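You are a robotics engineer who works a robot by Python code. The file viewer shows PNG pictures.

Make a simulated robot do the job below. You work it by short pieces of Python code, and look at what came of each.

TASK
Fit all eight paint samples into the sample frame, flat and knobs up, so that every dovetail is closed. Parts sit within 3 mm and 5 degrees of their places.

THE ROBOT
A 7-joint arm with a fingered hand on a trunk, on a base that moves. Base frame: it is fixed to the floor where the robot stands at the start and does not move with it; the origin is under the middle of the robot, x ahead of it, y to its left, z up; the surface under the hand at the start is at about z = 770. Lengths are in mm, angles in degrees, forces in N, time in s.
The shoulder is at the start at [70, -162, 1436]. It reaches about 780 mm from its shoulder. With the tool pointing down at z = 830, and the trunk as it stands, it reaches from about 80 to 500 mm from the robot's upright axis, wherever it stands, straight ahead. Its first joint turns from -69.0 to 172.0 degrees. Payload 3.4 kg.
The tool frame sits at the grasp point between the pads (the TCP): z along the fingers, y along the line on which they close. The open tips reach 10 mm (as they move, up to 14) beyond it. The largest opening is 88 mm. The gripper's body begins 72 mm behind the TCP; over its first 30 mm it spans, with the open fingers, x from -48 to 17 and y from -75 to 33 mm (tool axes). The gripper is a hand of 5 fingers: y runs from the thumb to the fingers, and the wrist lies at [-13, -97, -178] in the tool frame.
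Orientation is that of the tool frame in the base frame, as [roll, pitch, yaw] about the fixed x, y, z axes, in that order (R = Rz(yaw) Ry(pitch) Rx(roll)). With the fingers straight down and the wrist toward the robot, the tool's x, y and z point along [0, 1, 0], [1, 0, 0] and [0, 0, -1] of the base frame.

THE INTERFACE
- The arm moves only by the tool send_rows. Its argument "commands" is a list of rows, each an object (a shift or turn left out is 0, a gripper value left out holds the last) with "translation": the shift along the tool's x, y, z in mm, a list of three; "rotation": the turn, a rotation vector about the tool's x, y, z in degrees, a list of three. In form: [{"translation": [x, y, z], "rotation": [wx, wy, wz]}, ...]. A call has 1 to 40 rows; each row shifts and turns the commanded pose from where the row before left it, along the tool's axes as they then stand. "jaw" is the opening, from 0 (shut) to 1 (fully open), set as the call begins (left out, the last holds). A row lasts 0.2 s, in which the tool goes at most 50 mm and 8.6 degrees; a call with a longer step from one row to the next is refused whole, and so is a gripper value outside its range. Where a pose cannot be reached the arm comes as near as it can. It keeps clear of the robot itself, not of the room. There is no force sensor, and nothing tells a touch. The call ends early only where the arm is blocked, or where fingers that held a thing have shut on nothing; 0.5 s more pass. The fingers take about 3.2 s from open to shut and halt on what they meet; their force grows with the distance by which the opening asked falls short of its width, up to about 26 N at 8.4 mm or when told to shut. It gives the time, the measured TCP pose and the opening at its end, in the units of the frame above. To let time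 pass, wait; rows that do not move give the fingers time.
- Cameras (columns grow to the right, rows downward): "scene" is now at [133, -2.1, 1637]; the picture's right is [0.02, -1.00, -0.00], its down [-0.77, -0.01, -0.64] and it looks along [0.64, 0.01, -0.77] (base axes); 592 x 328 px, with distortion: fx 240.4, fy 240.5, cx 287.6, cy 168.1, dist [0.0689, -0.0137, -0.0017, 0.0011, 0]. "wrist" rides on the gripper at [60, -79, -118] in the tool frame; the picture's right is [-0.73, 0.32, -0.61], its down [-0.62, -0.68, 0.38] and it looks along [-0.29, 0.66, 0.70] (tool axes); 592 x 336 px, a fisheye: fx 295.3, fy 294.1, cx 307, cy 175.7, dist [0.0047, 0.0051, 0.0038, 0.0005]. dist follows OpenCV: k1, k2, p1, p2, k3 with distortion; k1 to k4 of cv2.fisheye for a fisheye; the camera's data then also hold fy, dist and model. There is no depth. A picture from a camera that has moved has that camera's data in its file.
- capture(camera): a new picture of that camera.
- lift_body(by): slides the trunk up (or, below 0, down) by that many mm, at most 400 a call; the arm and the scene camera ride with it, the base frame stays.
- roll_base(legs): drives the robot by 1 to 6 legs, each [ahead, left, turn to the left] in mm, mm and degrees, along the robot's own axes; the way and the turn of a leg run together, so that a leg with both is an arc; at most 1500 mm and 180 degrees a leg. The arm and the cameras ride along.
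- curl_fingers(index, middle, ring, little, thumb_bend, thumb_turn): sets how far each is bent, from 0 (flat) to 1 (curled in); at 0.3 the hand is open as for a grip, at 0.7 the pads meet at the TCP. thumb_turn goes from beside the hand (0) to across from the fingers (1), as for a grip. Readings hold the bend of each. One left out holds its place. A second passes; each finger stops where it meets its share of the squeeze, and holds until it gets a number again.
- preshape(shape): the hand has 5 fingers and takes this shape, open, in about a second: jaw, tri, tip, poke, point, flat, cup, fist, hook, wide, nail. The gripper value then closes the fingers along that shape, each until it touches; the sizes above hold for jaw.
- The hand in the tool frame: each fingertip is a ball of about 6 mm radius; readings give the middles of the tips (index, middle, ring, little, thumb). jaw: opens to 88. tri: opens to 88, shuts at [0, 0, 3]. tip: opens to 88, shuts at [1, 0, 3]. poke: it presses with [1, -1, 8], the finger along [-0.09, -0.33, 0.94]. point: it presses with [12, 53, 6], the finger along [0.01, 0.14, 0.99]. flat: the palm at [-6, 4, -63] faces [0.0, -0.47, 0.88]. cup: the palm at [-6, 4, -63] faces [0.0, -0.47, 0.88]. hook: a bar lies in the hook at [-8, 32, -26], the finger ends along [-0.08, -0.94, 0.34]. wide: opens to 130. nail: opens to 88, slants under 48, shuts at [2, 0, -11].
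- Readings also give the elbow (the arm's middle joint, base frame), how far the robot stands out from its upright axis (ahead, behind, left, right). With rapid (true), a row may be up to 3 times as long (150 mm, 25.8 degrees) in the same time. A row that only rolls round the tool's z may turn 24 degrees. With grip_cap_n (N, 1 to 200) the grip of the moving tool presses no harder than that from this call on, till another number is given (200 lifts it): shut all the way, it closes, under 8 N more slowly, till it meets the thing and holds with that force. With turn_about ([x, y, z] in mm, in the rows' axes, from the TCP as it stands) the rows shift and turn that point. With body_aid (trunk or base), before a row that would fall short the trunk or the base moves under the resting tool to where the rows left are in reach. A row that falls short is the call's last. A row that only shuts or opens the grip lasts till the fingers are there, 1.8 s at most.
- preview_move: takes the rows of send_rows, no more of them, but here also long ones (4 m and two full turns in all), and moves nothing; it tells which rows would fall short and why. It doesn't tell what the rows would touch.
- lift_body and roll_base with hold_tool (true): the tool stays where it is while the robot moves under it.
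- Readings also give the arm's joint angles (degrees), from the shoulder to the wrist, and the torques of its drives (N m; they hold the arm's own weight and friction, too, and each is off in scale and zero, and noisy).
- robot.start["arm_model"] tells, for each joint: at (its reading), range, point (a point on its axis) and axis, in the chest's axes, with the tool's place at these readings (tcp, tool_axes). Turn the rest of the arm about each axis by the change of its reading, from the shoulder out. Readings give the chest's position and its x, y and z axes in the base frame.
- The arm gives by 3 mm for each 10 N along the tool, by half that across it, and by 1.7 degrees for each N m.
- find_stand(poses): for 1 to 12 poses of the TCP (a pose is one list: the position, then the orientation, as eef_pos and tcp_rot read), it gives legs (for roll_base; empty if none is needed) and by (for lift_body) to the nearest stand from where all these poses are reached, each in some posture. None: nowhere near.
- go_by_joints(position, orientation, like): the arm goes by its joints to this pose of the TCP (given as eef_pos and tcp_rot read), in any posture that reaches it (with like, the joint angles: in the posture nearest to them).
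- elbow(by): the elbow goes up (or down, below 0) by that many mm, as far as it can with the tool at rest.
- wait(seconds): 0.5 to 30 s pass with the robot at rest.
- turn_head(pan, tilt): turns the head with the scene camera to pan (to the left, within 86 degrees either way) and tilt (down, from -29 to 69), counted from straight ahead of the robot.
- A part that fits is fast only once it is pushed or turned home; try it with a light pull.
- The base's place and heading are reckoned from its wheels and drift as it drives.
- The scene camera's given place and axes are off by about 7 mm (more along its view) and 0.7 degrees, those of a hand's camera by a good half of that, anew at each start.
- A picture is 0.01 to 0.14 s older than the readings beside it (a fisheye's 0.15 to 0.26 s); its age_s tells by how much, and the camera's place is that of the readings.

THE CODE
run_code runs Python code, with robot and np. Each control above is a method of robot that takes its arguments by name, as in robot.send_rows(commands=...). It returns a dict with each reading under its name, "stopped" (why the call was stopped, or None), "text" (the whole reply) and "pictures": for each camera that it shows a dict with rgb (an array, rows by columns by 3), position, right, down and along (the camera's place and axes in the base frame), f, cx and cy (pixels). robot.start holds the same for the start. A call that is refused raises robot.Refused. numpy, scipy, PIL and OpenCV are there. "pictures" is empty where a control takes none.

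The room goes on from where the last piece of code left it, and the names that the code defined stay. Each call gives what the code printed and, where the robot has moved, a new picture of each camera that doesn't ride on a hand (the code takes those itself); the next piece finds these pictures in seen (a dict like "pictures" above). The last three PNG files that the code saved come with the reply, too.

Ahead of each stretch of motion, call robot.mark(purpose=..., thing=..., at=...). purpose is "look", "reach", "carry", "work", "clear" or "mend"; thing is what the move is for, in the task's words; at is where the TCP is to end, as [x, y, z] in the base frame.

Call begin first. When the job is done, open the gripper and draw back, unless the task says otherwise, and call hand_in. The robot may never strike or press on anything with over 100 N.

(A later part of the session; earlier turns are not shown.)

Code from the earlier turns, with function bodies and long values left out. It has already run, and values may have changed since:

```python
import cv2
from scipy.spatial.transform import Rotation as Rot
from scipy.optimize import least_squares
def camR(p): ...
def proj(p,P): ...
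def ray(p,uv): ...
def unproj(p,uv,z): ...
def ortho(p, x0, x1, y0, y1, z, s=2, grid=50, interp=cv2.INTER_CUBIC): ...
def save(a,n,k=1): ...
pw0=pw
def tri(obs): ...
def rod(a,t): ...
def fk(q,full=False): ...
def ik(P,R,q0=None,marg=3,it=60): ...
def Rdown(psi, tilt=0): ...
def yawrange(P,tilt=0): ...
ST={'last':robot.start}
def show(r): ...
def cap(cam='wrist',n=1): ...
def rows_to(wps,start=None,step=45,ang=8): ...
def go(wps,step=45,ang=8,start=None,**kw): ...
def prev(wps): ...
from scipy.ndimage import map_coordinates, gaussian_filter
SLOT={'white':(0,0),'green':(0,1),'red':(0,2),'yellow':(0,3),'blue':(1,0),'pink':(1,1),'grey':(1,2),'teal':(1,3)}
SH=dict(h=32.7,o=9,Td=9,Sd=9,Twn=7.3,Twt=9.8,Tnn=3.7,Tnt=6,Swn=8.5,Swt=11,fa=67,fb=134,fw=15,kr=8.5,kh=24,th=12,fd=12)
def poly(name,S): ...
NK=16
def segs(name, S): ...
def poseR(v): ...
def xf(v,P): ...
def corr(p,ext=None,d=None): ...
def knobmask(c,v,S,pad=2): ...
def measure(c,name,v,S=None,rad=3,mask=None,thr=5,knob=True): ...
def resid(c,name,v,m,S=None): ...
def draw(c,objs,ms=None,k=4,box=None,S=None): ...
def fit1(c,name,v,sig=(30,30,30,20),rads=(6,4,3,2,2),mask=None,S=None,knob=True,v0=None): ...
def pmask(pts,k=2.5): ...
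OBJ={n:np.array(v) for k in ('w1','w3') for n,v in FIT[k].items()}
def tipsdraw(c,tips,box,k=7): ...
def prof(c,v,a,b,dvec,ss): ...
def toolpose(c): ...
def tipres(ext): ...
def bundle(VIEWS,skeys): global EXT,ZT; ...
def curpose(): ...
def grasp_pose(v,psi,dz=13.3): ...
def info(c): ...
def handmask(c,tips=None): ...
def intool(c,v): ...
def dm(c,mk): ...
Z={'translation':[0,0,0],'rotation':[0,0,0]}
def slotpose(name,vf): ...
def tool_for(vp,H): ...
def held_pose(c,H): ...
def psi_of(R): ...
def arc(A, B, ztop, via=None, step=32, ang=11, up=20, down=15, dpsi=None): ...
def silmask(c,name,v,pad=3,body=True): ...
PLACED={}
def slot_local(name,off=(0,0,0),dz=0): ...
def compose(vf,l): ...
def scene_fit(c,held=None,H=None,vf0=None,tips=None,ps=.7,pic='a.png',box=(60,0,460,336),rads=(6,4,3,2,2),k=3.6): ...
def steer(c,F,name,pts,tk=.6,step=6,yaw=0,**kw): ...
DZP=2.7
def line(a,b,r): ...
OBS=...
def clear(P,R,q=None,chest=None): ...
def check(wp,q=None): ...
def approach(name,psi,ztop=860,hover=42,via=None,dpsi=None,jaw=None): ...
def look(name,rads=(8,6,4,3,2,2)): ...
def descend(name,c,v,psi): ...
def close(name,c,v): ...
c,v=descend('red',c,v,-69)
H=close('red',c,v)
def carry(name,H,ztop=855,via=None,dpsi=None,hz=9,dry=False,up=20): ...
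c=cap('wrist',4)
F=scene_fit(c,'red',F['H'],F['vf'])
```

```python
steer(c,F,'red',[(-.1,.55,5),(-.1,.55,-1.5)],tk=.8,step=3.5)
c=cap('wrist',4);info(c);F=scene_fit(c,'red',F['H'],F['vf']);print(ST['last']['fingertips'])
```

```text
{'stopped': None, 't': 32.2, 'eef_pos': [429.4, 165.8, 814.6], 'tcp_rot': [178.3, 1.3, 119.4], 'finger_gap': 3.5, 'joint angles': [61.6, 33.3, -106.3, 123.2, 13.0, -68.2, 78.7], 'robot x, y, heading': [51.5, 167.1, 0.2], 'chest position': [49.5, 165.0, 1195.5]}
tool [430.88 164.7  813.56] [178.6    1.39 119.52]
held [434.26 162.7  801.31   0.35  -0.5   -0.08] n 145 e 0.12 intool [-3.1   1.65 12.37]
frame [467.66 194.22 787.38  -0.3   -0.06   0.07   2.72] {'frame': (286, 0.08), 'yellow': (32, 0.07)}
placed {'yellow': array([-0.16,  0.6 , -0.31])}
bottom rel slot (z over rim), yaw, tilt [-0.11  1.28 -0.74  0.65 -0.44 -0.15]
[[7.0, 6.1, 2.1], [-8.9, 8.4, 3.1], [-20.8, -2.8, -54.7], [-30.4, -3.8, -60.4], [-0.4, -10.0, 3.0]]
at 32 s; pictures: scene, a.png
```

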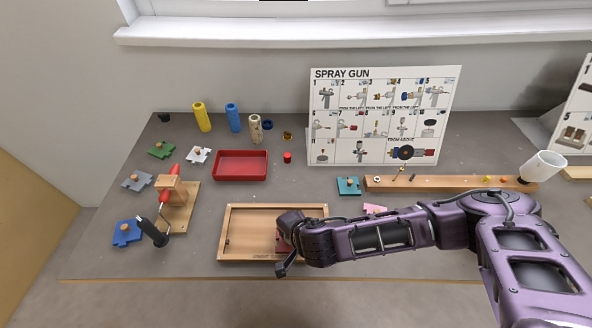

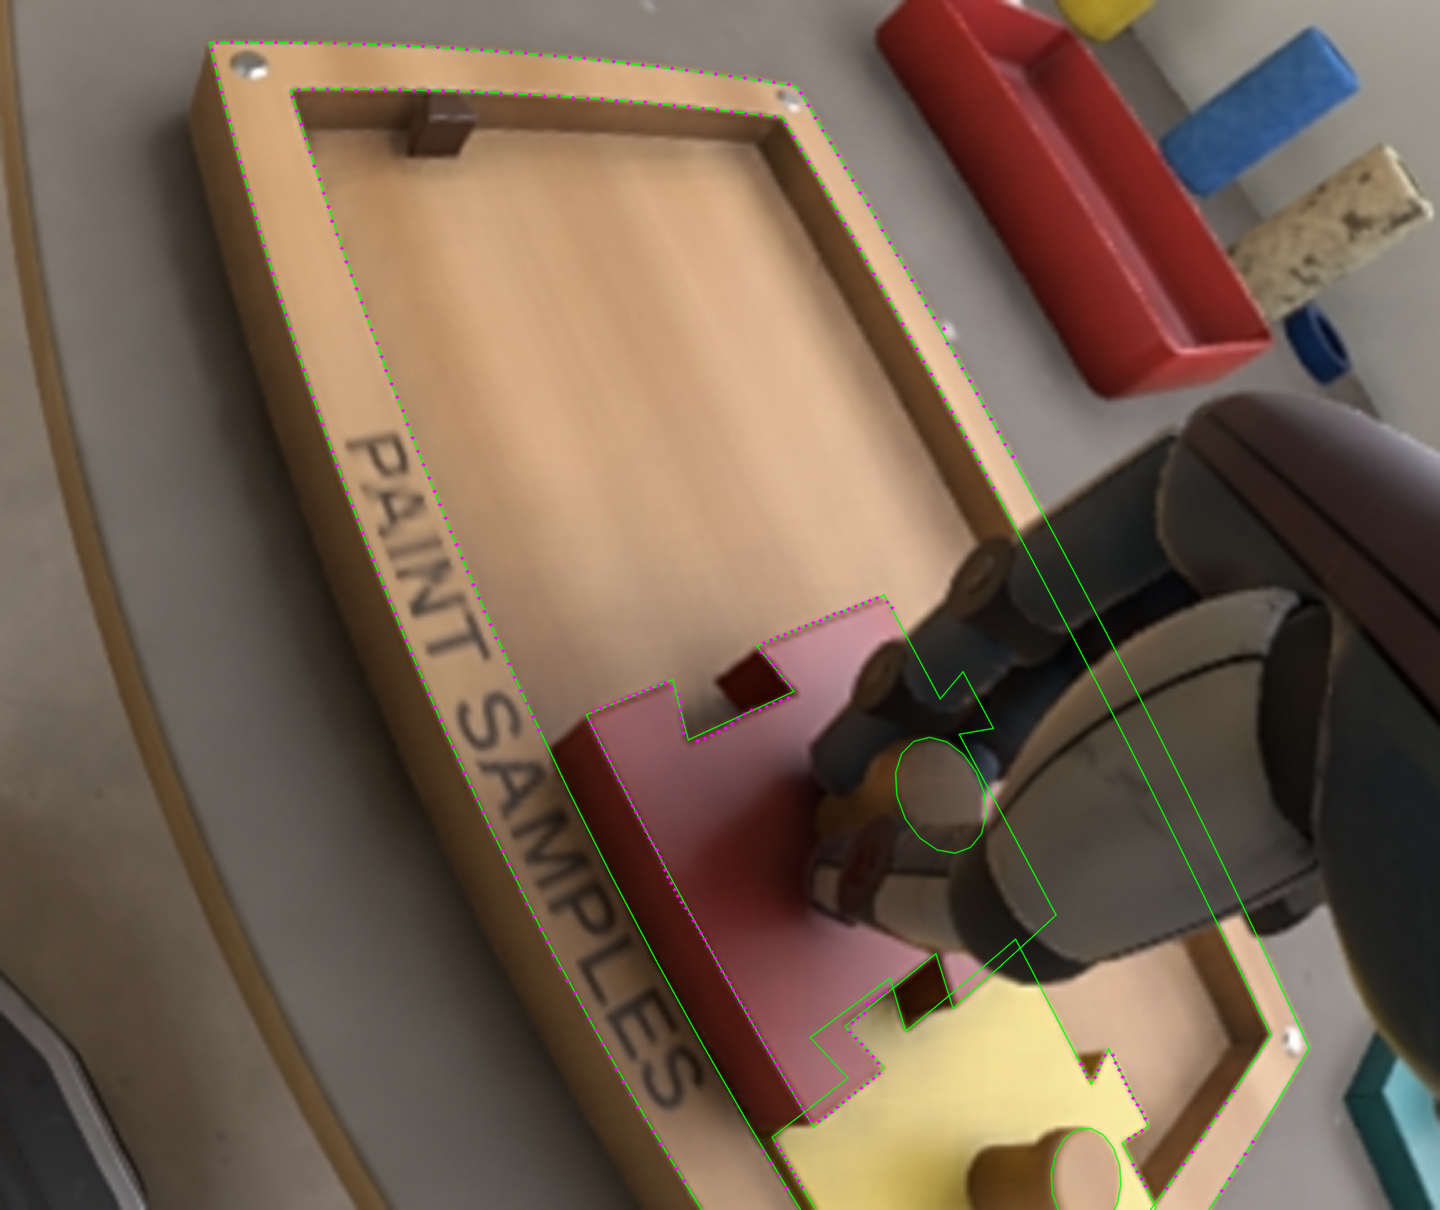

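```python
steer(c,F,'red',[(0,.3,-6),(0,0,-12.5)],tk=.5,step=6)
c=cap('wrist',4);info(c);F=scene_fit(c,'red',F['H'],F['vf']);print(ST['last']['fingertips'])
```

```text
{'stopped': None, 't': 33.1, 'eef_pos': [430.6, 165.1, 802.8], 'tcp_rot': [178.5, 1.1, 118.8], 'finger_gap': 3.5, 'joint angles': [61.2, 32.8, -107.4, 121.5, 11.8, -67.3, 80.2], 'robot x, y, heading': [51.5, 167.1, 0.2], 'chest position': [49.0, 164.2, 1194.7]}
tool [430.82 163.53 802.52] [178.53   1.18 118.85]
held [433.78 161.12 791.39  -2.03  -3.13  -1.07] n 148 e 0.16 intool [-3.31  1.14 11.24]
frame [466.71 194.53 786.19  -0.18   0.05  -0.     2.74] {'frame': (270, 0.06), 'yellow': (32, 0.06)}
placed {'yellow': array([-0.19,  0.26, -0.66])}
bottom rel slot (z over rim), yaw, tilt [ 0.55 -1.22 -9.35 -1.84 -3.18 -1.07]
[[7.0, 6.1, 2.1], [-8.9, 8.4, 3.1], [-20.8, -2.8, -54.7], [-30.4, -3.8, -60.4], [-0.4, -10.0, 3.0]]
at 33 s; pictures: scene, a.png
```

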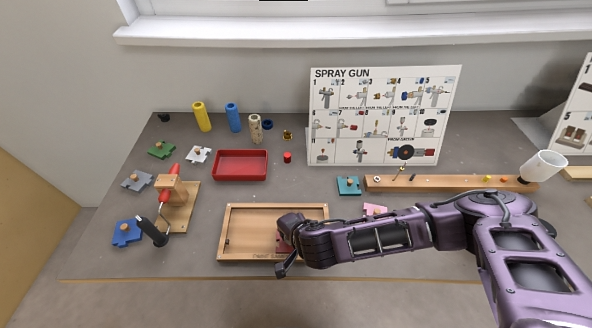

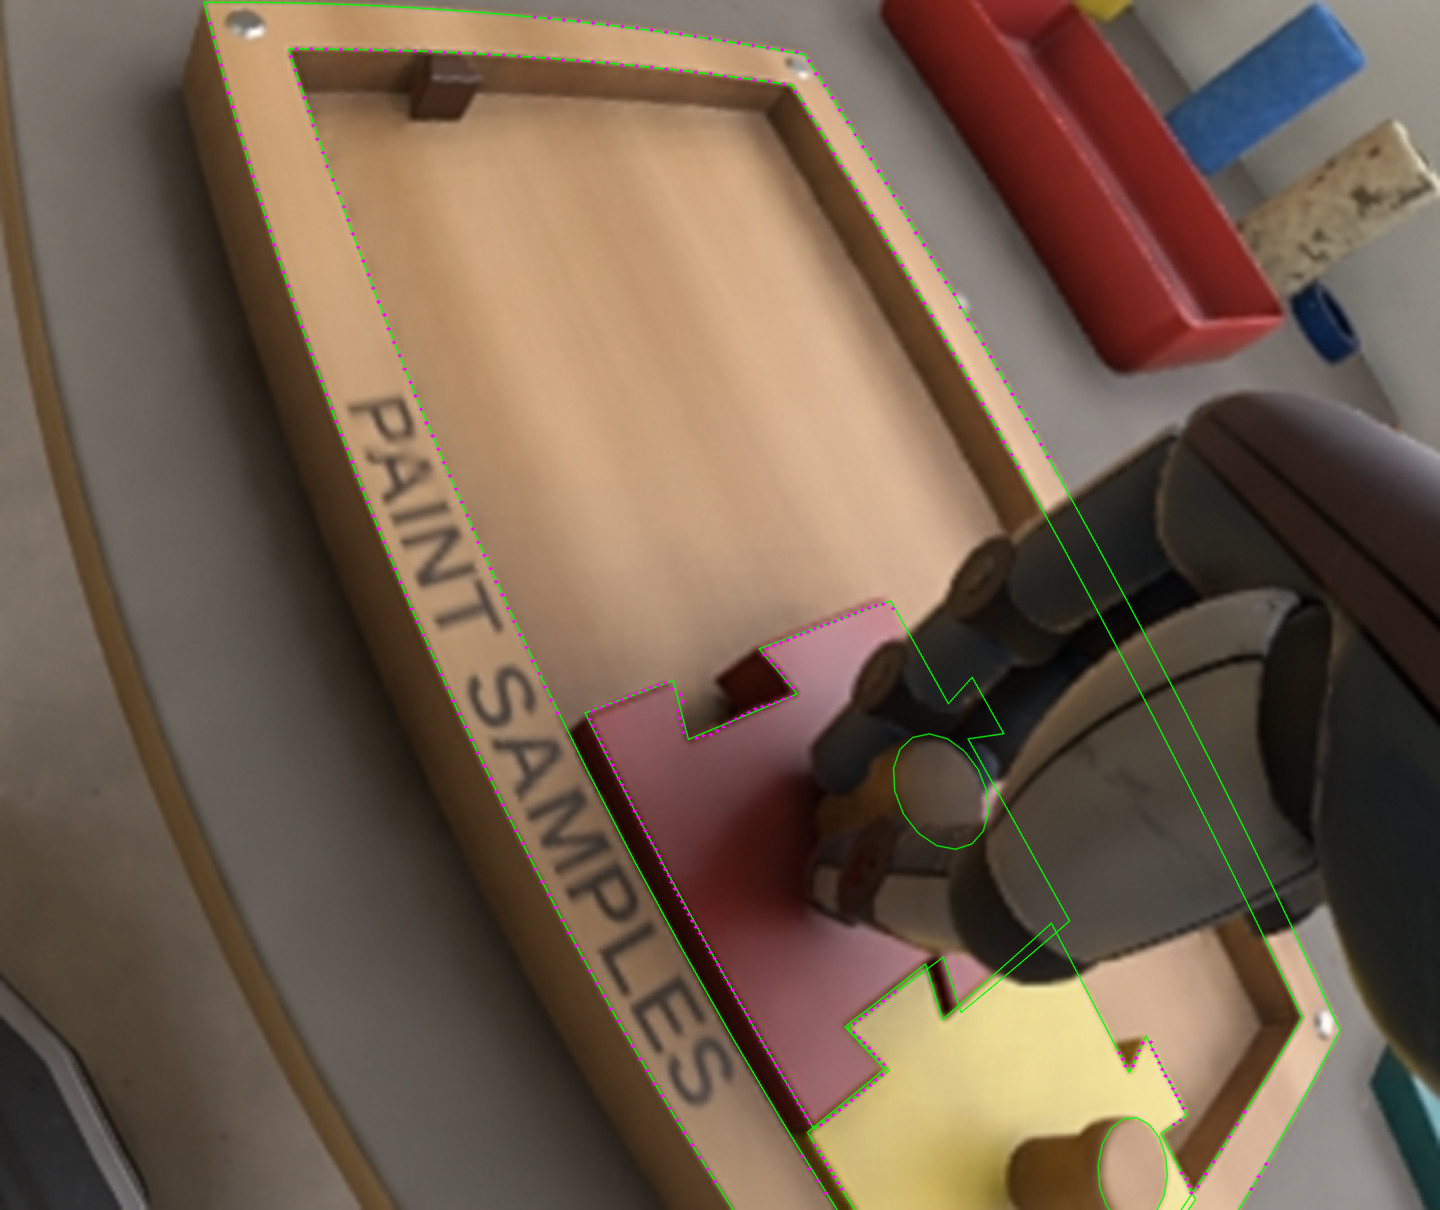

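```python
def release(name,F,**kw):
    P,R=curpose()
    robot.mark(purpose='clear',thing=name+' paint sample',at=[float(P[0]),float(P[1]),850.])
    r=robot.send_rows(commands=[Z],jaw=0.38);show(r)
    PLACED[name]=np.zeros(3)
    c=cap('wrist',4);return c,scene_fit(c,vf0=F['vf'],rads=(3,2,2,1.5),**kw)
c,F2=release('red',F)
A=curpose()
for psi in(-50,-60,-70,-80,-90):
    G=grasp_pose(OBJ['teal'],psi);q=check(arc(A,G,860))
    B=grasp_pose(slotpose('teal',OBJ['frame']),psi+179,16);check(arc(G,B,855,dpsi=179),q)
```

```text
{'stopped': None, 't': 35.6, 'eef_pos': [431.6, 165.5, 802.7], 'tcp_rot': [178.5, 1.1, 118.8], 'finger_gap': 32.2, 'joint angles': [61.2, 32.8, -107.4, 121.4, 11.8, -67.2, 80.2], 'robot x, y, heading': [51.5, 167.2, 0.2], 'chest position': [49.1, 164.5, 1194.6]}
frame [466.45 196.11 787.56  -0.09   0.02  -0.02   2.87] {'frame': (306, 0.08), 'yellow': (50, 0.09), 'red': (127, 0.14)}
placed {'yellow': array([ 0.04,  0.42, -0.72]), 'red': array([ 0.86, -0.44, -0.26])}
n 13 ikerr 0.2 q [  71.   30. -105.   78.   40.  -76.  117.] {'needle': (47, 1, 12), 'bar': (3, 0, 12), 'poster': (38, 1, 12)}
n 26 ikerr 0.3 q [  74.   28. -107.   70.  126.  -64. -103.] {'needle': (48, 1, 0), 'bar': (8, 0, 0), 'poster': (42, 1, 0)}
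n 14 ikerr 0.2 q [  76.   25. -114.   73.   50.  -77.  126.] {'needle': (51, 1, 11), 'bar': (2, 0, 13), 'poster': (44, 0, 13)}
n 26 ikerr 0.2 q [  73.   31. -107.   74.  125.  -57.  -94.] {'needle': (50, 1, 1), 'bar': (7, 0, 0), 'poster': (46, 1, 2)}
n 16 ikerr 0.2 q [  79.   20. -120.   68.   60.  -77.  133.] {'needle': (56, 1, 13), 'bar': (-1, 0, 15), 'poster': (50, 0, 15)}
n 26 ikerr 0.2 q [  74.   34. -108.   79.  124.  -49.  -85.] {'needle': (53, 1, 2), 'bar': (5, 0, 0), 'poster': (52, 1, 2)}
n 17 ikerr 0.3 q [  80.   16. -126.   61.   71.  -77.  138.] {'needle': (63, 1, 14), 'bar': (1, 0, 16), 'poster': (44, 4, 16)}
n 26 ikerr 0.3 q [  75.   37. -111.   84.  122.  -40.  -75.] {'needle': (57, 1, 3), 'bar': (7, 0, 0), 'poster': (47, 4, 0)}
n 18 ikerr 0.3 q [  81.   11. -132.   53.   83.  -77.  141.] {'needle': (64, 1, 16), 'bar': (3, 0, 17), 'poster': (30, 4, 17)}
n 26 ikerr 0.3 q [  77.   39. -115.   89.  118.  -31.  -62.] {'needle': (64, 1, 3), 'bar': (8, 0, 0), 'poster': (34, 4, 0)}
at 36 s; pictures: scene, a.png
```

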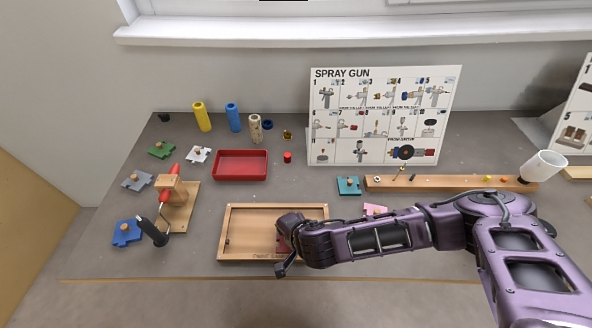

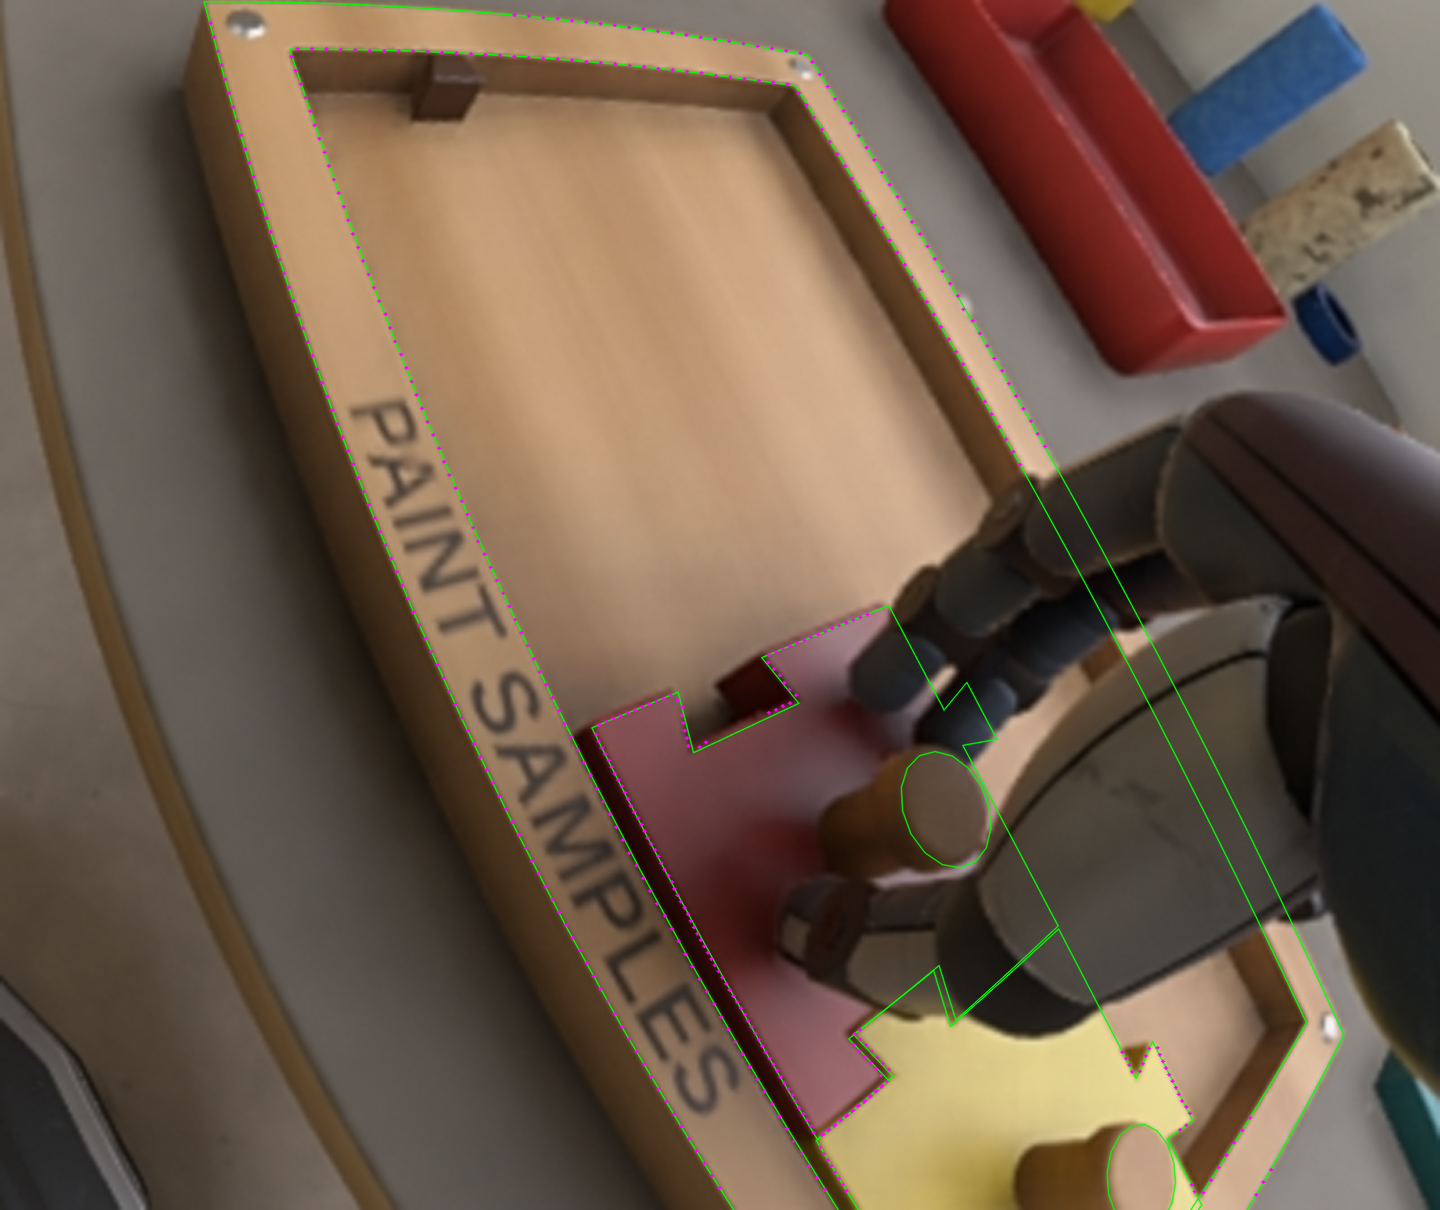

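```python
PLACED.update(F2['off'])
A=curpose();psi=-75
G=grasp_pose(OBJ['teal'],psi);B=grasp_pose(slotpose('teal',OBJ['frame']),psi+186,16)
wp=arc(A,G,860)[1::2]+[G]+arc(G,B,855,dpsi=186)[1::2]+[B]
r=robot.preview_move(commands=rows_to([(w[0],w[1],500) for w in wp],ang=60));print(r['text'])
if 'every row is in reach' in r['text']:
    c,v=approach('teal',psi)
```

```text
every row is in reach
fingertips at the last pose, as now bent (base frame): [[484.0, 111.0, 799.0], [499.0, 116.0, 799.0], [521.0, 94.0, 848.0], [530.0, 97.0, 853.0], [507.0, 72.0, 799.0]]
{'stopped': None, 't': 39.3, 'eef_pos': [614.3, -26.8, 833.2], 'tcp_rot': [-179.7, 0.1, 14.6], 'finger_gap': 32.1, 'joint angles': [89.0, 18.3, -130.4, 71.7, 73.3, -76.2, 138.1], 'robot x, y, heading': [51.5, 167.1, 0.2], 'chest position': [50.8, 165.0, 1193.1]}
tool [612.59 -27.31 831.82] [-179.6     0.16   14.53]
teal [612.05 -26.76 777.85 179.66] 161 0.09 intool [-0.23 -0.28 53.97]
{'gun': (176, 1), 'needle': (59, 1), 'bar': (24, 0), 'poster': (61, 4), 'redcap': (158, 4)}
at 39 s; pictures: scene, a.png
```

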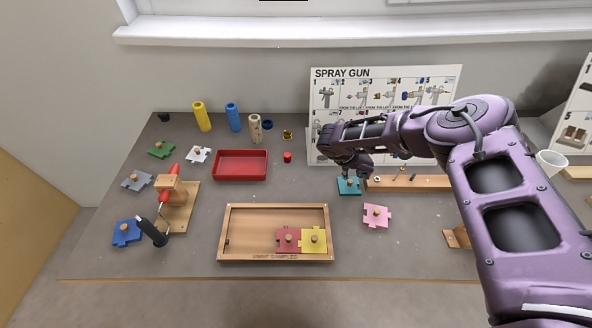

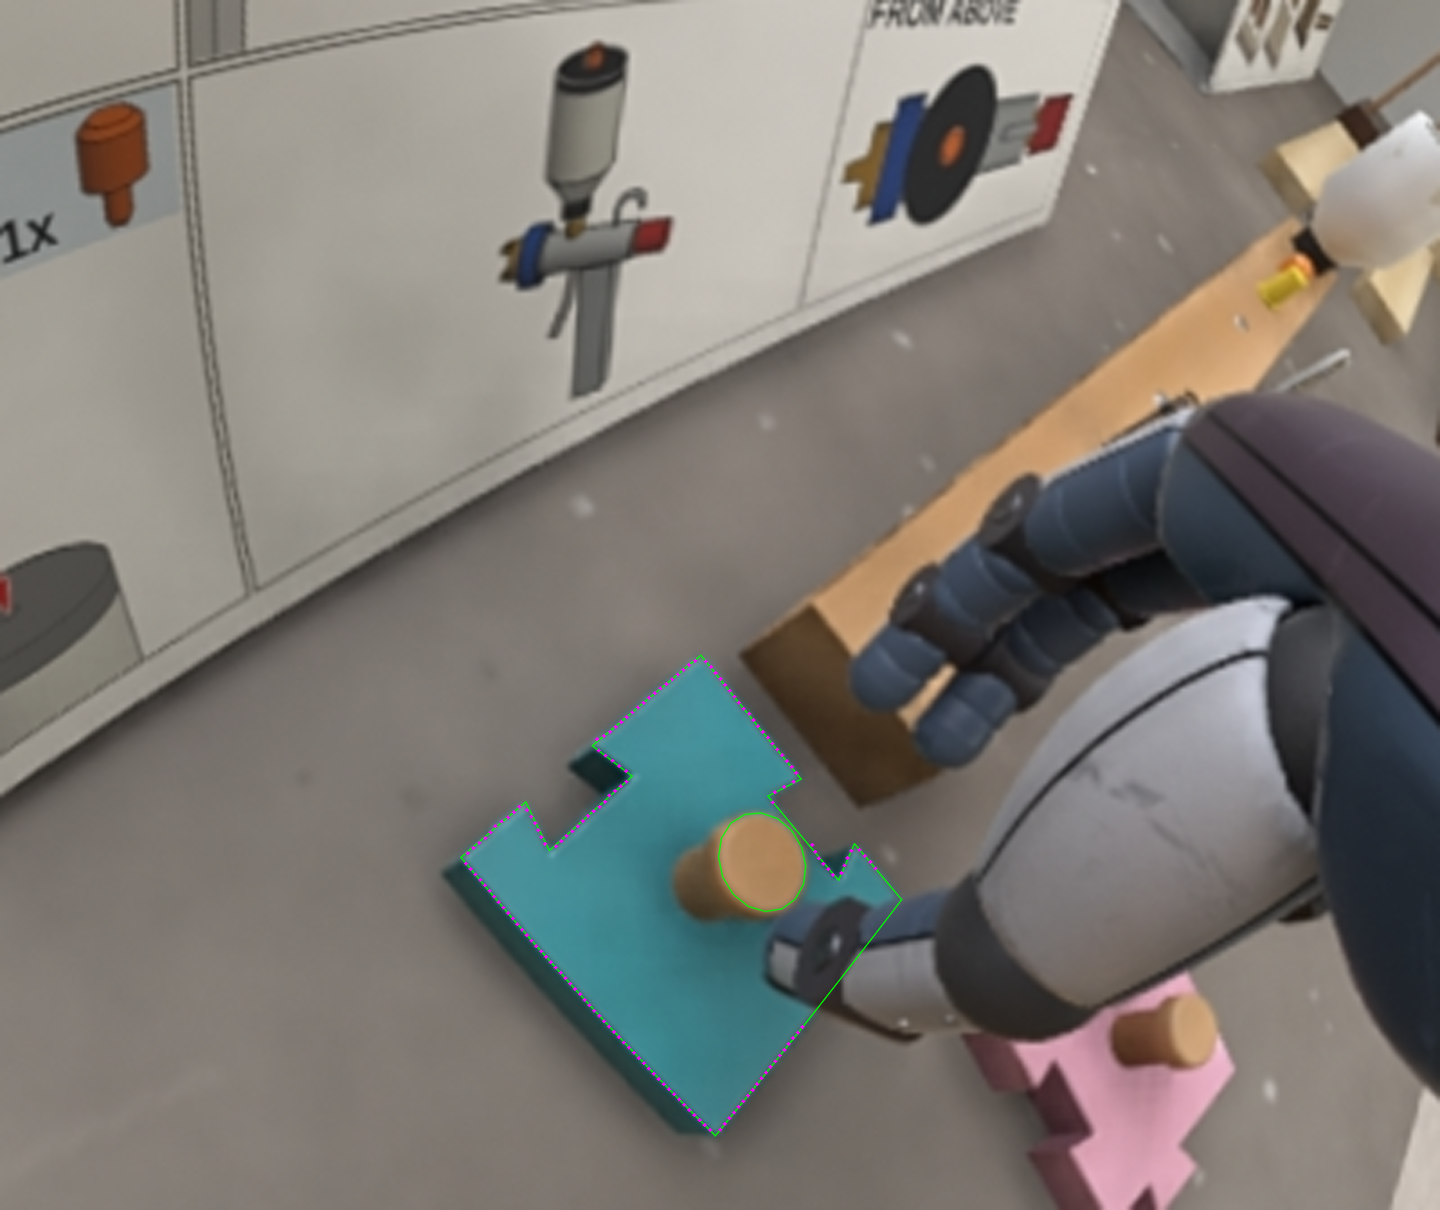

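```python
c,v=descend('teal',c,v,psi)
H=close('teal',c,v)
```

```text
{'stopped': None, 't': 40.4, 'eef_pos': [613.0, -24.9, 796.0], 'tcp_rot': [179.9, -0.3, 15.2], 'finger_gap': 32.4, 'joint angles': [83.1, 16.1, -130.4, 65.8, 70.4, -73.4, 138.5], 'robot x, y, heading': [51.5, 167.1, 0.2], 'chest position': [49.4, 165.6, 1193.9]}
tool [612.84 -24.07 794.27] [179.98  -0.24  15.04]
teal [613.56 -24.22 781.6  180.58] 150 0.17 intool [ 0.6   0.33 12.67]
{'gun': (179, 1), 'needle': (61, 1), 'bar': (0, 0), 'poster': (53, 4), 'redcap': (128, 4)}
{'stopped': None, 't': 42.0, 'eef_pos': [614.4, -24.0, 794.5], 'tcp_rot': [179.6, -0.5, 15.0], 'finger_gap': 5.2, 'joint angles': [83.0, 15.8, -130.3, 65.3, 70.4, -73.6, 138.4], 'robot x, y, heading': [51.5, 167.1, 0.2], 'chest position': [49.8, 163.9, 1194.2]}
[[7.7, 6.9, 4.1], [-8.0, 7.8, 2.8], [-20.4, -5.6, -48.5], [-30.6, -6.2, -53.5], [-0.2, -10.9, 2.7]]
[614.07 -21.95 784.14 181.51  -5.75  -1.81] 0.07628916685968877 [ 0.85 -3.29 10.18]
at 42 s; pictures: scene, a.png
```

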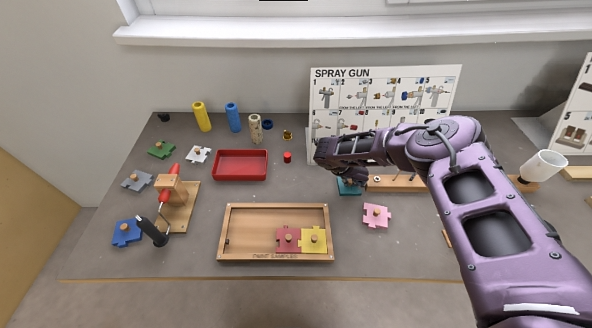

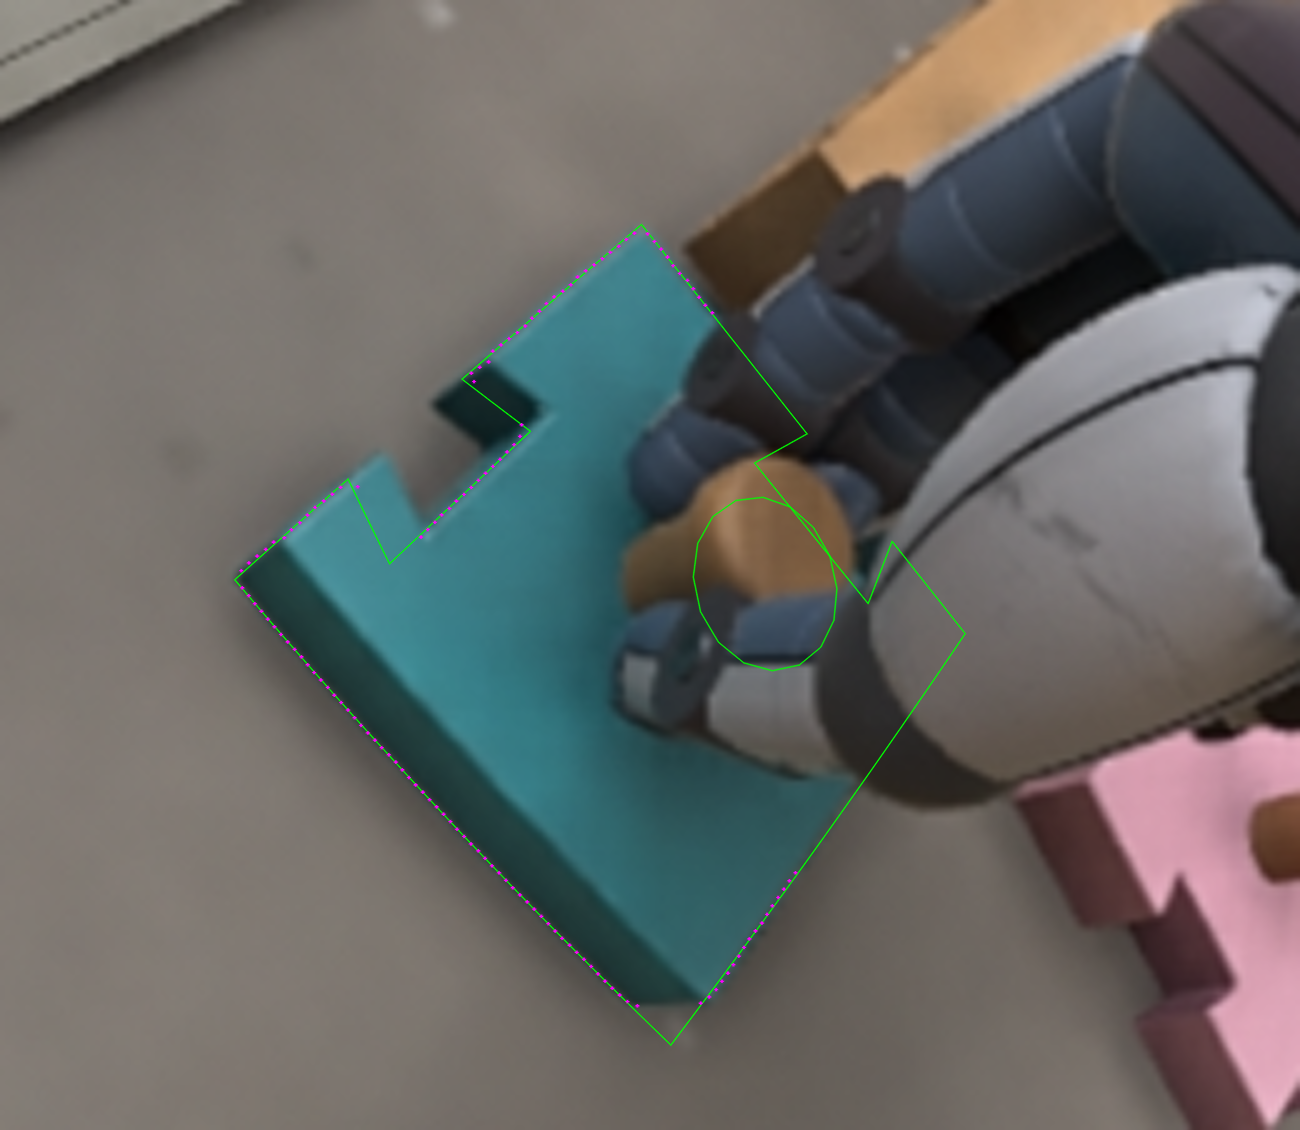

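```python
def measure(c,name,v,S=None,rad=3,mask=None,thr=4,knob=True):
    S=S or SH
    img=c['rgb'].astype(float);H,W=img.shape[:2]
    A,B=segs(name,S);out=[]
    km=knobmask(c,v,S) if name!='frame' else None
    for j,(a,b) in enumerate(zip(A,B)):
        isk=name!='frame' and j>=len(A)-NK
        if isk and not knob: continue
        tt=np.linspace(0,1,40);uu=proj(c,xf(v,a+tt[:,None]*(b-a)));cl=np.r_[0,np.cumsum(np.linalg.norm(np.diff(uu,axis=0),axis=1))];L=cl[-1]
        mg=2.2
        if isk or L<2*mg+1:
            if not isk and L<3.5: continue
            ts=np.array([.5])
        else: ts=np.interp(np.linspace(mg,L-mg,max(2,int((L-2*mg)/(4 if name=='frame' else 2))+1)),cl,tt)
        u=proj(c,xf(v,a+ts[:,None]*(b-a)));u2=proj(c,xf(v,a+(ts[:,None]+1e-3)*(b-a)))
        t=u2-u;t/=np.linalg.norm(t,axis=1)[:,None];n=np.c_[-t[:,1],t[:,0]]
        ok=(u[:,0]>rad+2)&(u[:,0]<W-rad-3)&(u[:,1]>rad+2)&(u[:,1]<H-rad-3)
        ui=np.clip(np.round(u).astype(int),0,[W-1,H-1])
        if mask is not None: ok&=mask[ui[:,1],ui[:,0]]==0
        if km is not None and not isk: ok&=km[ui[:,1],ui[:,0]]==0
        if not ok.any():continue
        u,t,n,ts=u[ok],t[ok],n[ok],ts[ok]
        ss=np.arange(-rad-2.75,rad+.76,.25)
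        pp=u[:,None,None]+ss[None,:,None,None]*n[:,None,None]+np.array([-1,0,1.])[None,None,:,None]*t[:,None,None]
        pr=np.stack([map_coordinates(img[...,k],[pp[...,1],pp[...,0]],order=1,mode='nearest') for k in range(3)],-1).mean(2)
        g=np.linalg.norm(pr[:,6:]-pr[:,:-6],axis=-1)/1.5;s2=ss[3:-3]
        for i in range(len(u)):
            gi=g[i];pk=[k for k in range(9,len(gi)-1) if gi[k]>=gi[k-1] and gi[k]>gi[k+1] and gi[k]>thr]
            if not pk:continue
            ref=pr[i,:3].mean(0);sg=10+.08*np.linalg.norm(ref)
            sc=lambda k:min(gi[k],30+.1*gi[k])*np.exp(-.5*(s2[k]/(.8*rad))**2)*np.exp(-.5*(np.linalg.norm(pr[i,:k-2]-ref,axis=1).max()/sg)**2)
            k=max(pk,key=sc)
            if sc(k)<1.5: continue
            o=s2[k]+.25*.5*(gi[k-1]-gi[k+1])/(gi[k-1]-2*gi[k]+gi[k+1])
            out.append([j,ts[i],*(u[i]+o*n[i]),*n[i],gi[k]])
    return np.array(out).reshape(-1,7)
def fitheld(c,name,v0,mask,wide=True):
    cc=corr(c);P,R=toolpose(c);best=None
    starts=[(0,0,0)]+([(-2,1.5,-4),(1,1.5,4),(-2,2,0),(0,0,-8)] if wide else [])
    for dx,dy,dw in starts:
        v=np.array(v0,float);v[:3]+=R@[dx,dy,0];v[3]+=dw
        v,m,e=fit1(cc,name,v,sig=(5,5,.1,10,.05,.05),mask=mask,knob=False,rads=(6,4) if wide else (3,))
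        v,m,e=fit1(cc,name,v,sig=(5,5,2,10,.6,.6),mask=mask,knob=False,rads=(3,2,2),v0=np.r_[v[:4],v0[4:]])
        s=np.exp(-resid(cc,name,v,m)**2/.5).sum()
        if best is None or s>best[0]+1:best=(s,v,m,e)
    return best[1:]
def close(name,c,v):
    d=intool(c,v)[0]-[-.8,1.5,13.0]
    assert np.linalg.norm(d)<6,d
    rows=[{'translation':[float(x) for x in d],'rotation':[0,0,0]}]+[Z]*5 if np.linalg.norm(d)>1.2 else [Z]
    r=robot.send_rows(commands=rows,jaw=0,grip_cap_n=12);show(r);print(r['fingertips'])
    return inhand(name,v)
def inhand(name,v):
    c=cap('wrist',4);mk=handmask(c);P,R=toolpose(c)
    v6,m,e=fitheld(c,name,np.r_[P+R@[-.8,1.5,13],v[3],0,0],mk);H=intool(c,v6);print(v6.round(2),len(m),e,H[0].round(2))
    save(draw(corr(c),{name:v6},[m],k=5,box=(160,110,420,336)),'a.png')
    return H
def scene_fit(c,held=None,H=None,vf0=None,tips=None,ps=.7,pic='a.png',box=(60,0,460,336),rads=(6,4,3,2,1.5),k=3.6,wide=False):
    cc=corr(c);hm=handmask(c,tips);out={};ms=[];objs={}
    mk=hm.copy()
    if held:
        vh,m,e=fitheld(c,held,held_pose(c,H),hm,wide);ms.append(m);objs[held]=vh
        out['vh']=vh;out['H']=intool(c,vh);mk|=silmask(cc,held,vh)
        print('held',vh.round(2),'n',len(m),'e',round(e,2),'intool',out['H'][0].round(2),'turn in hand',Rot.from_matrix(out['H'][1]@H[1].T).as_rotvec(degrees=True).round(1))
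    names=[n for n in PLACED if n!=held]
    vf0=np.array(OBJ['frame'] if vf0 is None else vf0)[:4]
    x0=np.r_[vf0,0,0,DZP,np.array([PLACED[n] for n in names]).ravel()];sig0=np.r_[10,10,2,1,.3,.3,.1,[ps,ps,ps*1.5]*len(names)]
    x=x0.copy()
    def poses(x): return {'frame':x[:6],**{n:compose(x[:6],slot_local(n,x[7+3*i:10+3*i],x[6])) for i,n in enumerate(names)}}
    for rad in rads:
        O=poses(x);m2=mk.copy();sig=sig0.copy()
        if rad>3:sig[6:]*=.05
        for n in names:m2|=silmask(cc,n,O[n],2,False)
        m3=m2.copy()
        for n in names:
            cv2.fillPoly(m3,[np.round(proj(cc,xf(O[n],poly(n,SH)*1.03))).astype(np.int32)],1)
        M={n:measure(cc,n,O[n],rad=rad,mask=m3 if n=='frame' else m2,knob=False) for n in O}
        def f(x):
            O=poses(x);e=np.concatenate([resid(cc,n,O[n],M[n]) for n in O]);s=.3*max(1,rad-1)
            return np.r_[np.sign(e)*np.sqrt(np.log1p((e/s)**2))*.6,(x-x0)/sig]
        x=least_squares(f,x,max_nfev=20).x
    O=poses(x);objs.update(O);ms+=list(M.values());out['vf']=x[:6];out['off']={n:x[7+3*i:10+3*i] for i,n in enumerate(names)};out['O']=O;out['M']=M
    print('frame',x[:7].round(2),{n:(len(M[n]),round(float(np.median(np.abs(resid(cc,n,O[n],M[n])))),2) if len(M[n]) else None) for n in O})
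    print('placed',{n:o.round(2).tolist() for n,o in out['off'].items()})
    if held:
        Rf=poseR(x[:6]);b=Rf.T@(xf(vh,np.array([0,0,-SH['th']]))-x[:3])-slot_local(held)[:3]
        out['err']=np.r_[b,(vh[3]-x[3]+180)%360-180,vh[4:]-x[4:6]];print('bottom rel slot (z over rim), yaw, tilt',out['err'].round(2))
    if pic: save(draw(cc,objs,ms,k=k,box=box),pic)
    return out
H=inhand('teal',v)
carry('teal',H,dpsi=179,hz=14,dry=True)
```

```text
[614.04 -28.15 781.58 181.27   0.27  -0.72] 148 0.10762554222627589 [-0.82  2.68 12.75]
n 26 ikerr 0.3 q [  78.   38. -110.   87.  123.  -45.  -77.] {'needle': (52, 1, 3), 'bar': (5, 0, 0), 'poster': (54, 0, 2)}
every row is in reach
fingertips at the last pose, as now bent (base frame): [[488.0, 100.0, 823.0], [503.0, 105.0, 824.0], [519.0, 94.0, 875.0], [528.0, 95.0, 880.0], [500.0, 84.0, 824.0]]
at 42 s; pictures: scene, a.png
```

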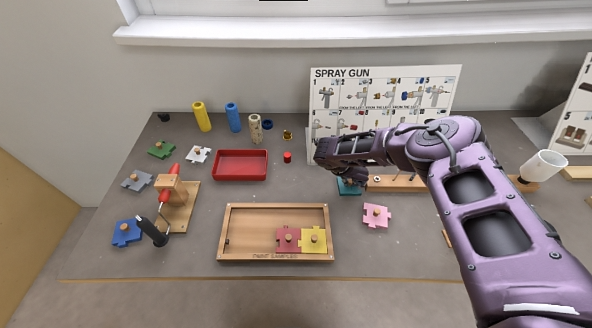

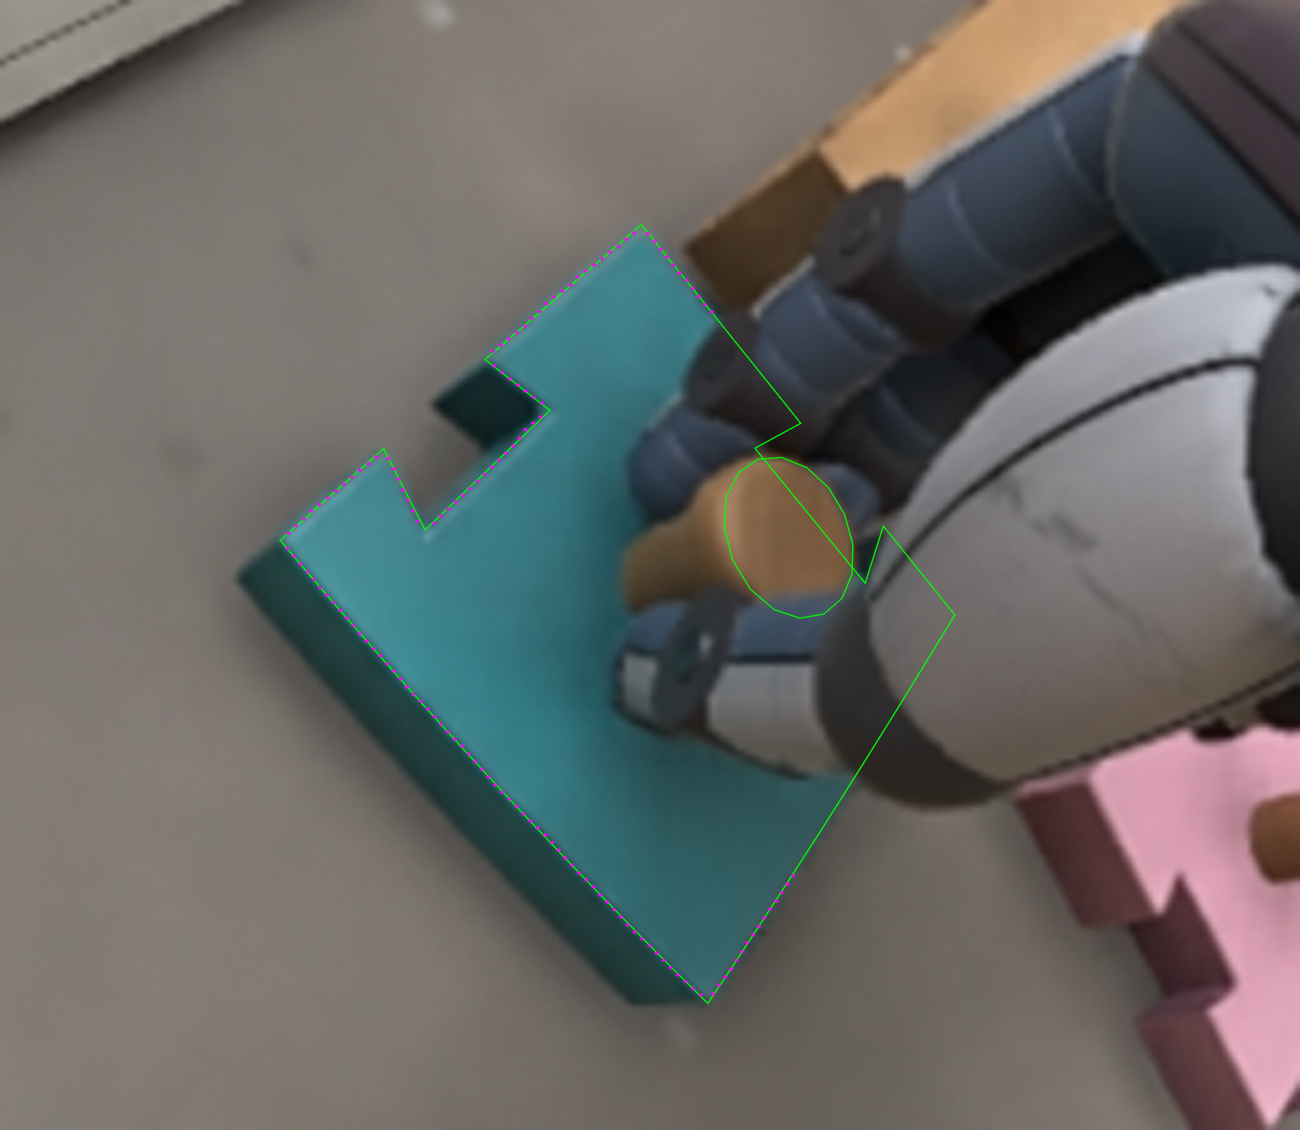

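```python
def carry(name,H,ztop=855,via=None,dpsi=None,hz=13,dry=False,up=20):
    B=tool_for(slotpose(name,OBJ['frame'])+[0,0,hz+SH['th'],0],H)
    wp=arc(curpose(),B,ztop,via,dpsi=dpsi,down=18,up=up);check(wp)
    if dry: prev(wp);return
    robot.mark(purpose='carry',thing=name+' paint sample',at=[float(x) for x in B[0]-[0,0,hz+12]])
    go(wp,ang=8.5);print(ST['last']['fingertips'])
    c=cap('wrist',4);info(c);return c,scene_fit(c,name,H,wide=True)
c,F=carry('teal',H,dpsi=179,up=28)
```

```text
n 26 ikerr 0.3 q [  78.   38. -111.   86.  124.  -44.  -78.] {'needle': (54, 1, 2), 'bar': (5, 0, 0), 'poster': (56, 4, 0)}
{'stopped': None, 't': 48.0, 'eef_pos': [497.4, 95.0, 826.9], 'tcp_rot': [179.2, 0.0, -166.2], 'finger_gap': 3.3, 'joint angles': [78.1, 37.0, -110.6, 86.4, 123.5, -44.4, -77.2], 'robot x, y, heading': [51.5, 167.1, 0.2], 'chest position': [50.4, 164.2, 1194.6]}
[[7.7, 6.9, 4.1], [-6.8, 6.6, 2.9], [-20.7, -4.1, -54.8], [-30.2, -5.2, -59.1], [-0.2, -10.9, 2.7]]
tool [498.73  95.09 826.46] [ 179.4     0.22 -166.12]
held [499.09  96.36 813.61   0.61  -0.28   0.34] n 153 e 0.1 intool [-0.6   1.01 12.87] turn in hand [ 0.5  0.2 -0.6]
frame [467.6  196.95 787.4   -0.26  -0.05   0.03   2.73] {'frame': (240, 0.08), 'yellow': (154, 0.07), 'red': (122, 0.21)}
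placed {'yellow': [-0.04, 0.33, -0.83], 'red': [-0.05, -0.45, -0.1]}
bottom rel slot (z over rim), yaw, tilt [-1.25 -1.22 11.54  0.87 -0.23  0.3 ]
at 48 s; pictures: scene, a.png
```

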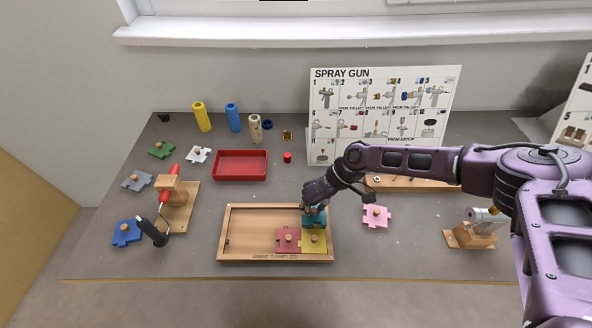

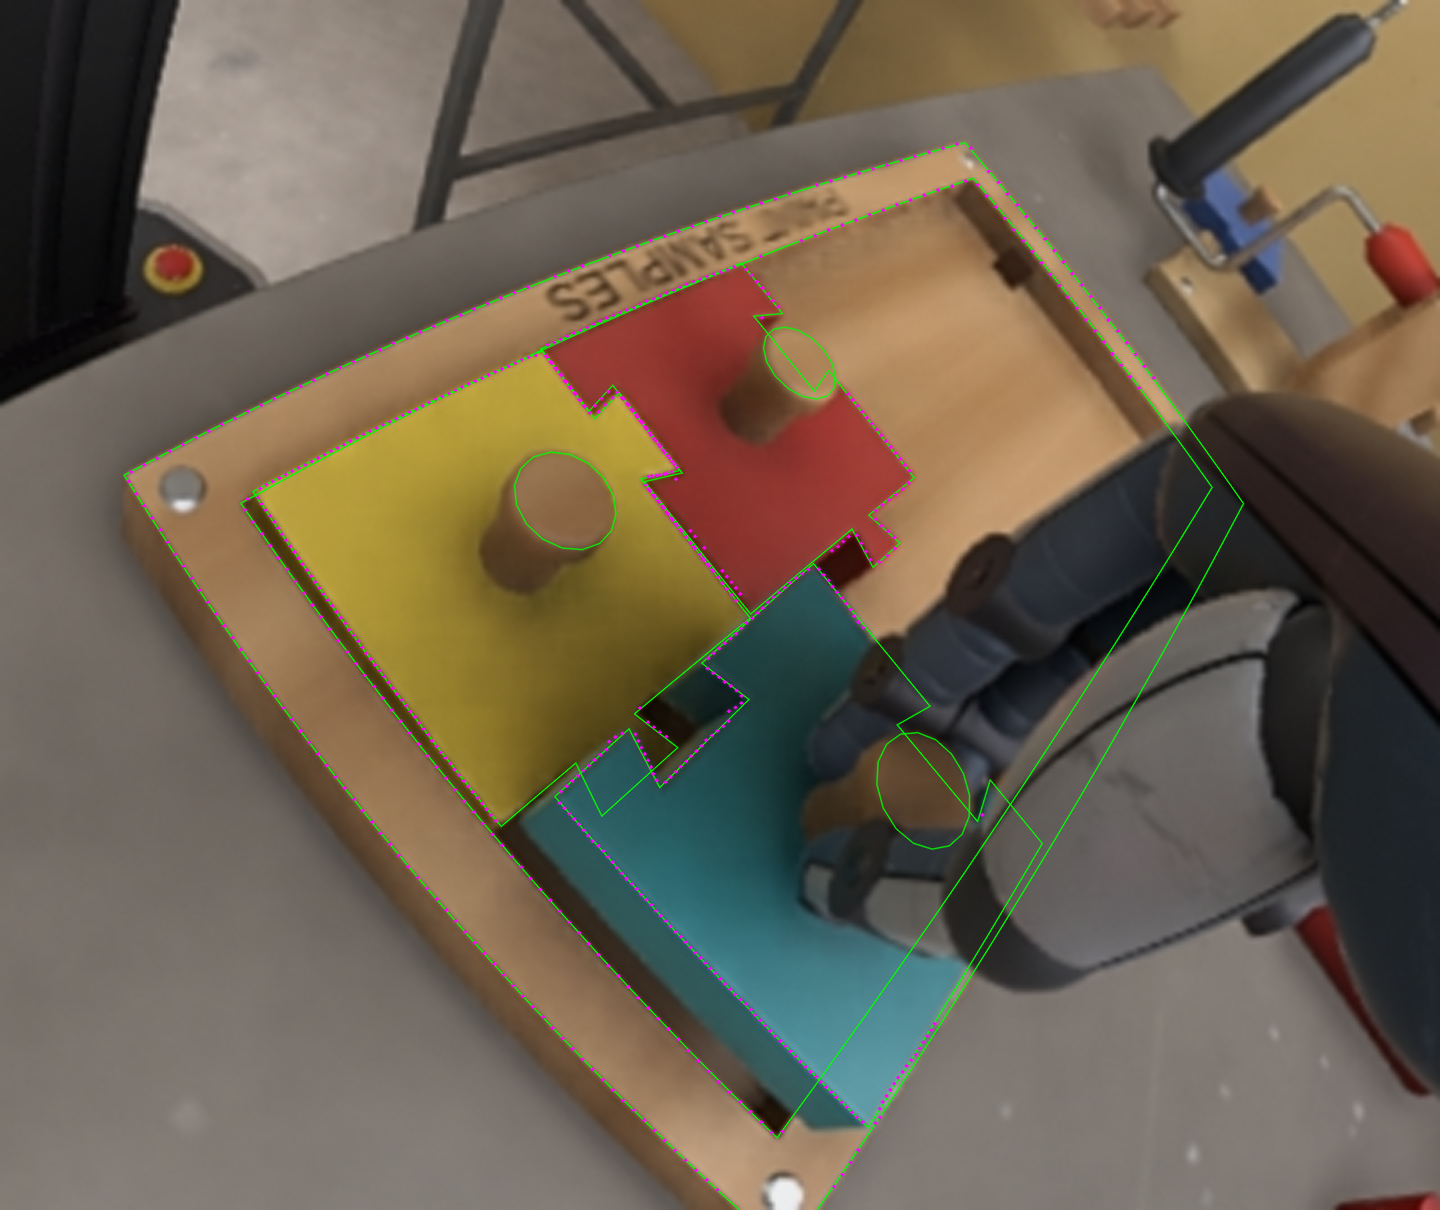

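```python
from scipy.optimize import minimize
def sdist(P,Q):
    # signed distance of points P to polygon Q (outside positive)
    Qc=Q[:,:2].astype(np.float32).reshape(-1,1,2)
    return np.array([-cv2.pointPolygonTest(Qc,(float(p[0]),float(p[1])),True) for p in P])
def gaps(name,off,placed):
    P=xf(slot_local(name,off),poly(name,SH));d=[SH['fa']-np.abs(P[:,0]),SH['fb']-np.abs(P[:,1])]
    for n,o in placed.items():
        if n!=name and abs(SLOT[n][1]-SLOT[name][1])<=1:
            Q=xf(slot_local(n,o),poly(n,SH));d+=[sdist(P,Q),sdist(Q,P)]
    return np.concatenate(d)
def bestoff(name,placed):
    s=minimize(lambda o:np.log(np.exp(-6*gaps(name,o,placed)).sum())/6+.05*o@o,np.zeros(3),method='Nelder-Mead',options={'initial_simplex':np.r_[np.zeros((1,3)),np.eye(3)*.4],'xatol':.02,'fatol':.003})
    print('best',s.x.round(2),'play',gaps(name,s.x,placed).min().round(2));return s.x
def step(name,pts,yaw=0,tk=.7,st=6):
    global c,F
    steer(c,F,name,pts,tk=tk,step=st,yaw=yaw)
    c=cap('wrist',4);F=scene_fit(c,name,F['H'],F['vf']);e=F['err'];print('play now',gaps(name,e[[0,1,3]],F['off']).min().round(2))
PLACED.update(F['off']);b=bestoff('teal',PLACED)
step('teal',[(b[0],b[1],5.5)],b[2])
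```

```text
best [ 0.03 -0.07 -0.09] play 0.72
{'stopped': None, 't': 49.5, 'eef_pos': [498.0, 95.7, 818.1], 'tcp_rot': [179.6, 0.6, -167.3], 'finger_gap': 3.5, 'joint angles': [77.1, 36.9, -110.7, 86.1, 122.5, -42.7, -76.5], 'robot x, y, heading': [51.5, 167.1, 0.2], 'chest position': [50.4, 164.3, 1194.6]}
held [499.75  96.7  804.66   0.    -0.92  -0.27] n 152 e 0.09 intool [-0.7   0.88 12.82] turn in hand [ 0.4  0.2 -0.6]
frame [466.28 197.51 785.78  -0.16  -0.08  -0.1    2.74] {'frame': (217, 0.06), 'yellow': (160, 0.05), 'red': (134, 0.21)}
placed {'yellow': [-0.04, 0.34, -0.86], 'red': [-0.01, -0.46, -0.14]}
bottom rel slot (z over rim), yaw, tilt [ 0.73 -1.65  4.07  0.17 -0.83 -0.17]
play now -0.86
at 50 s; pictures: scene, a.png
```

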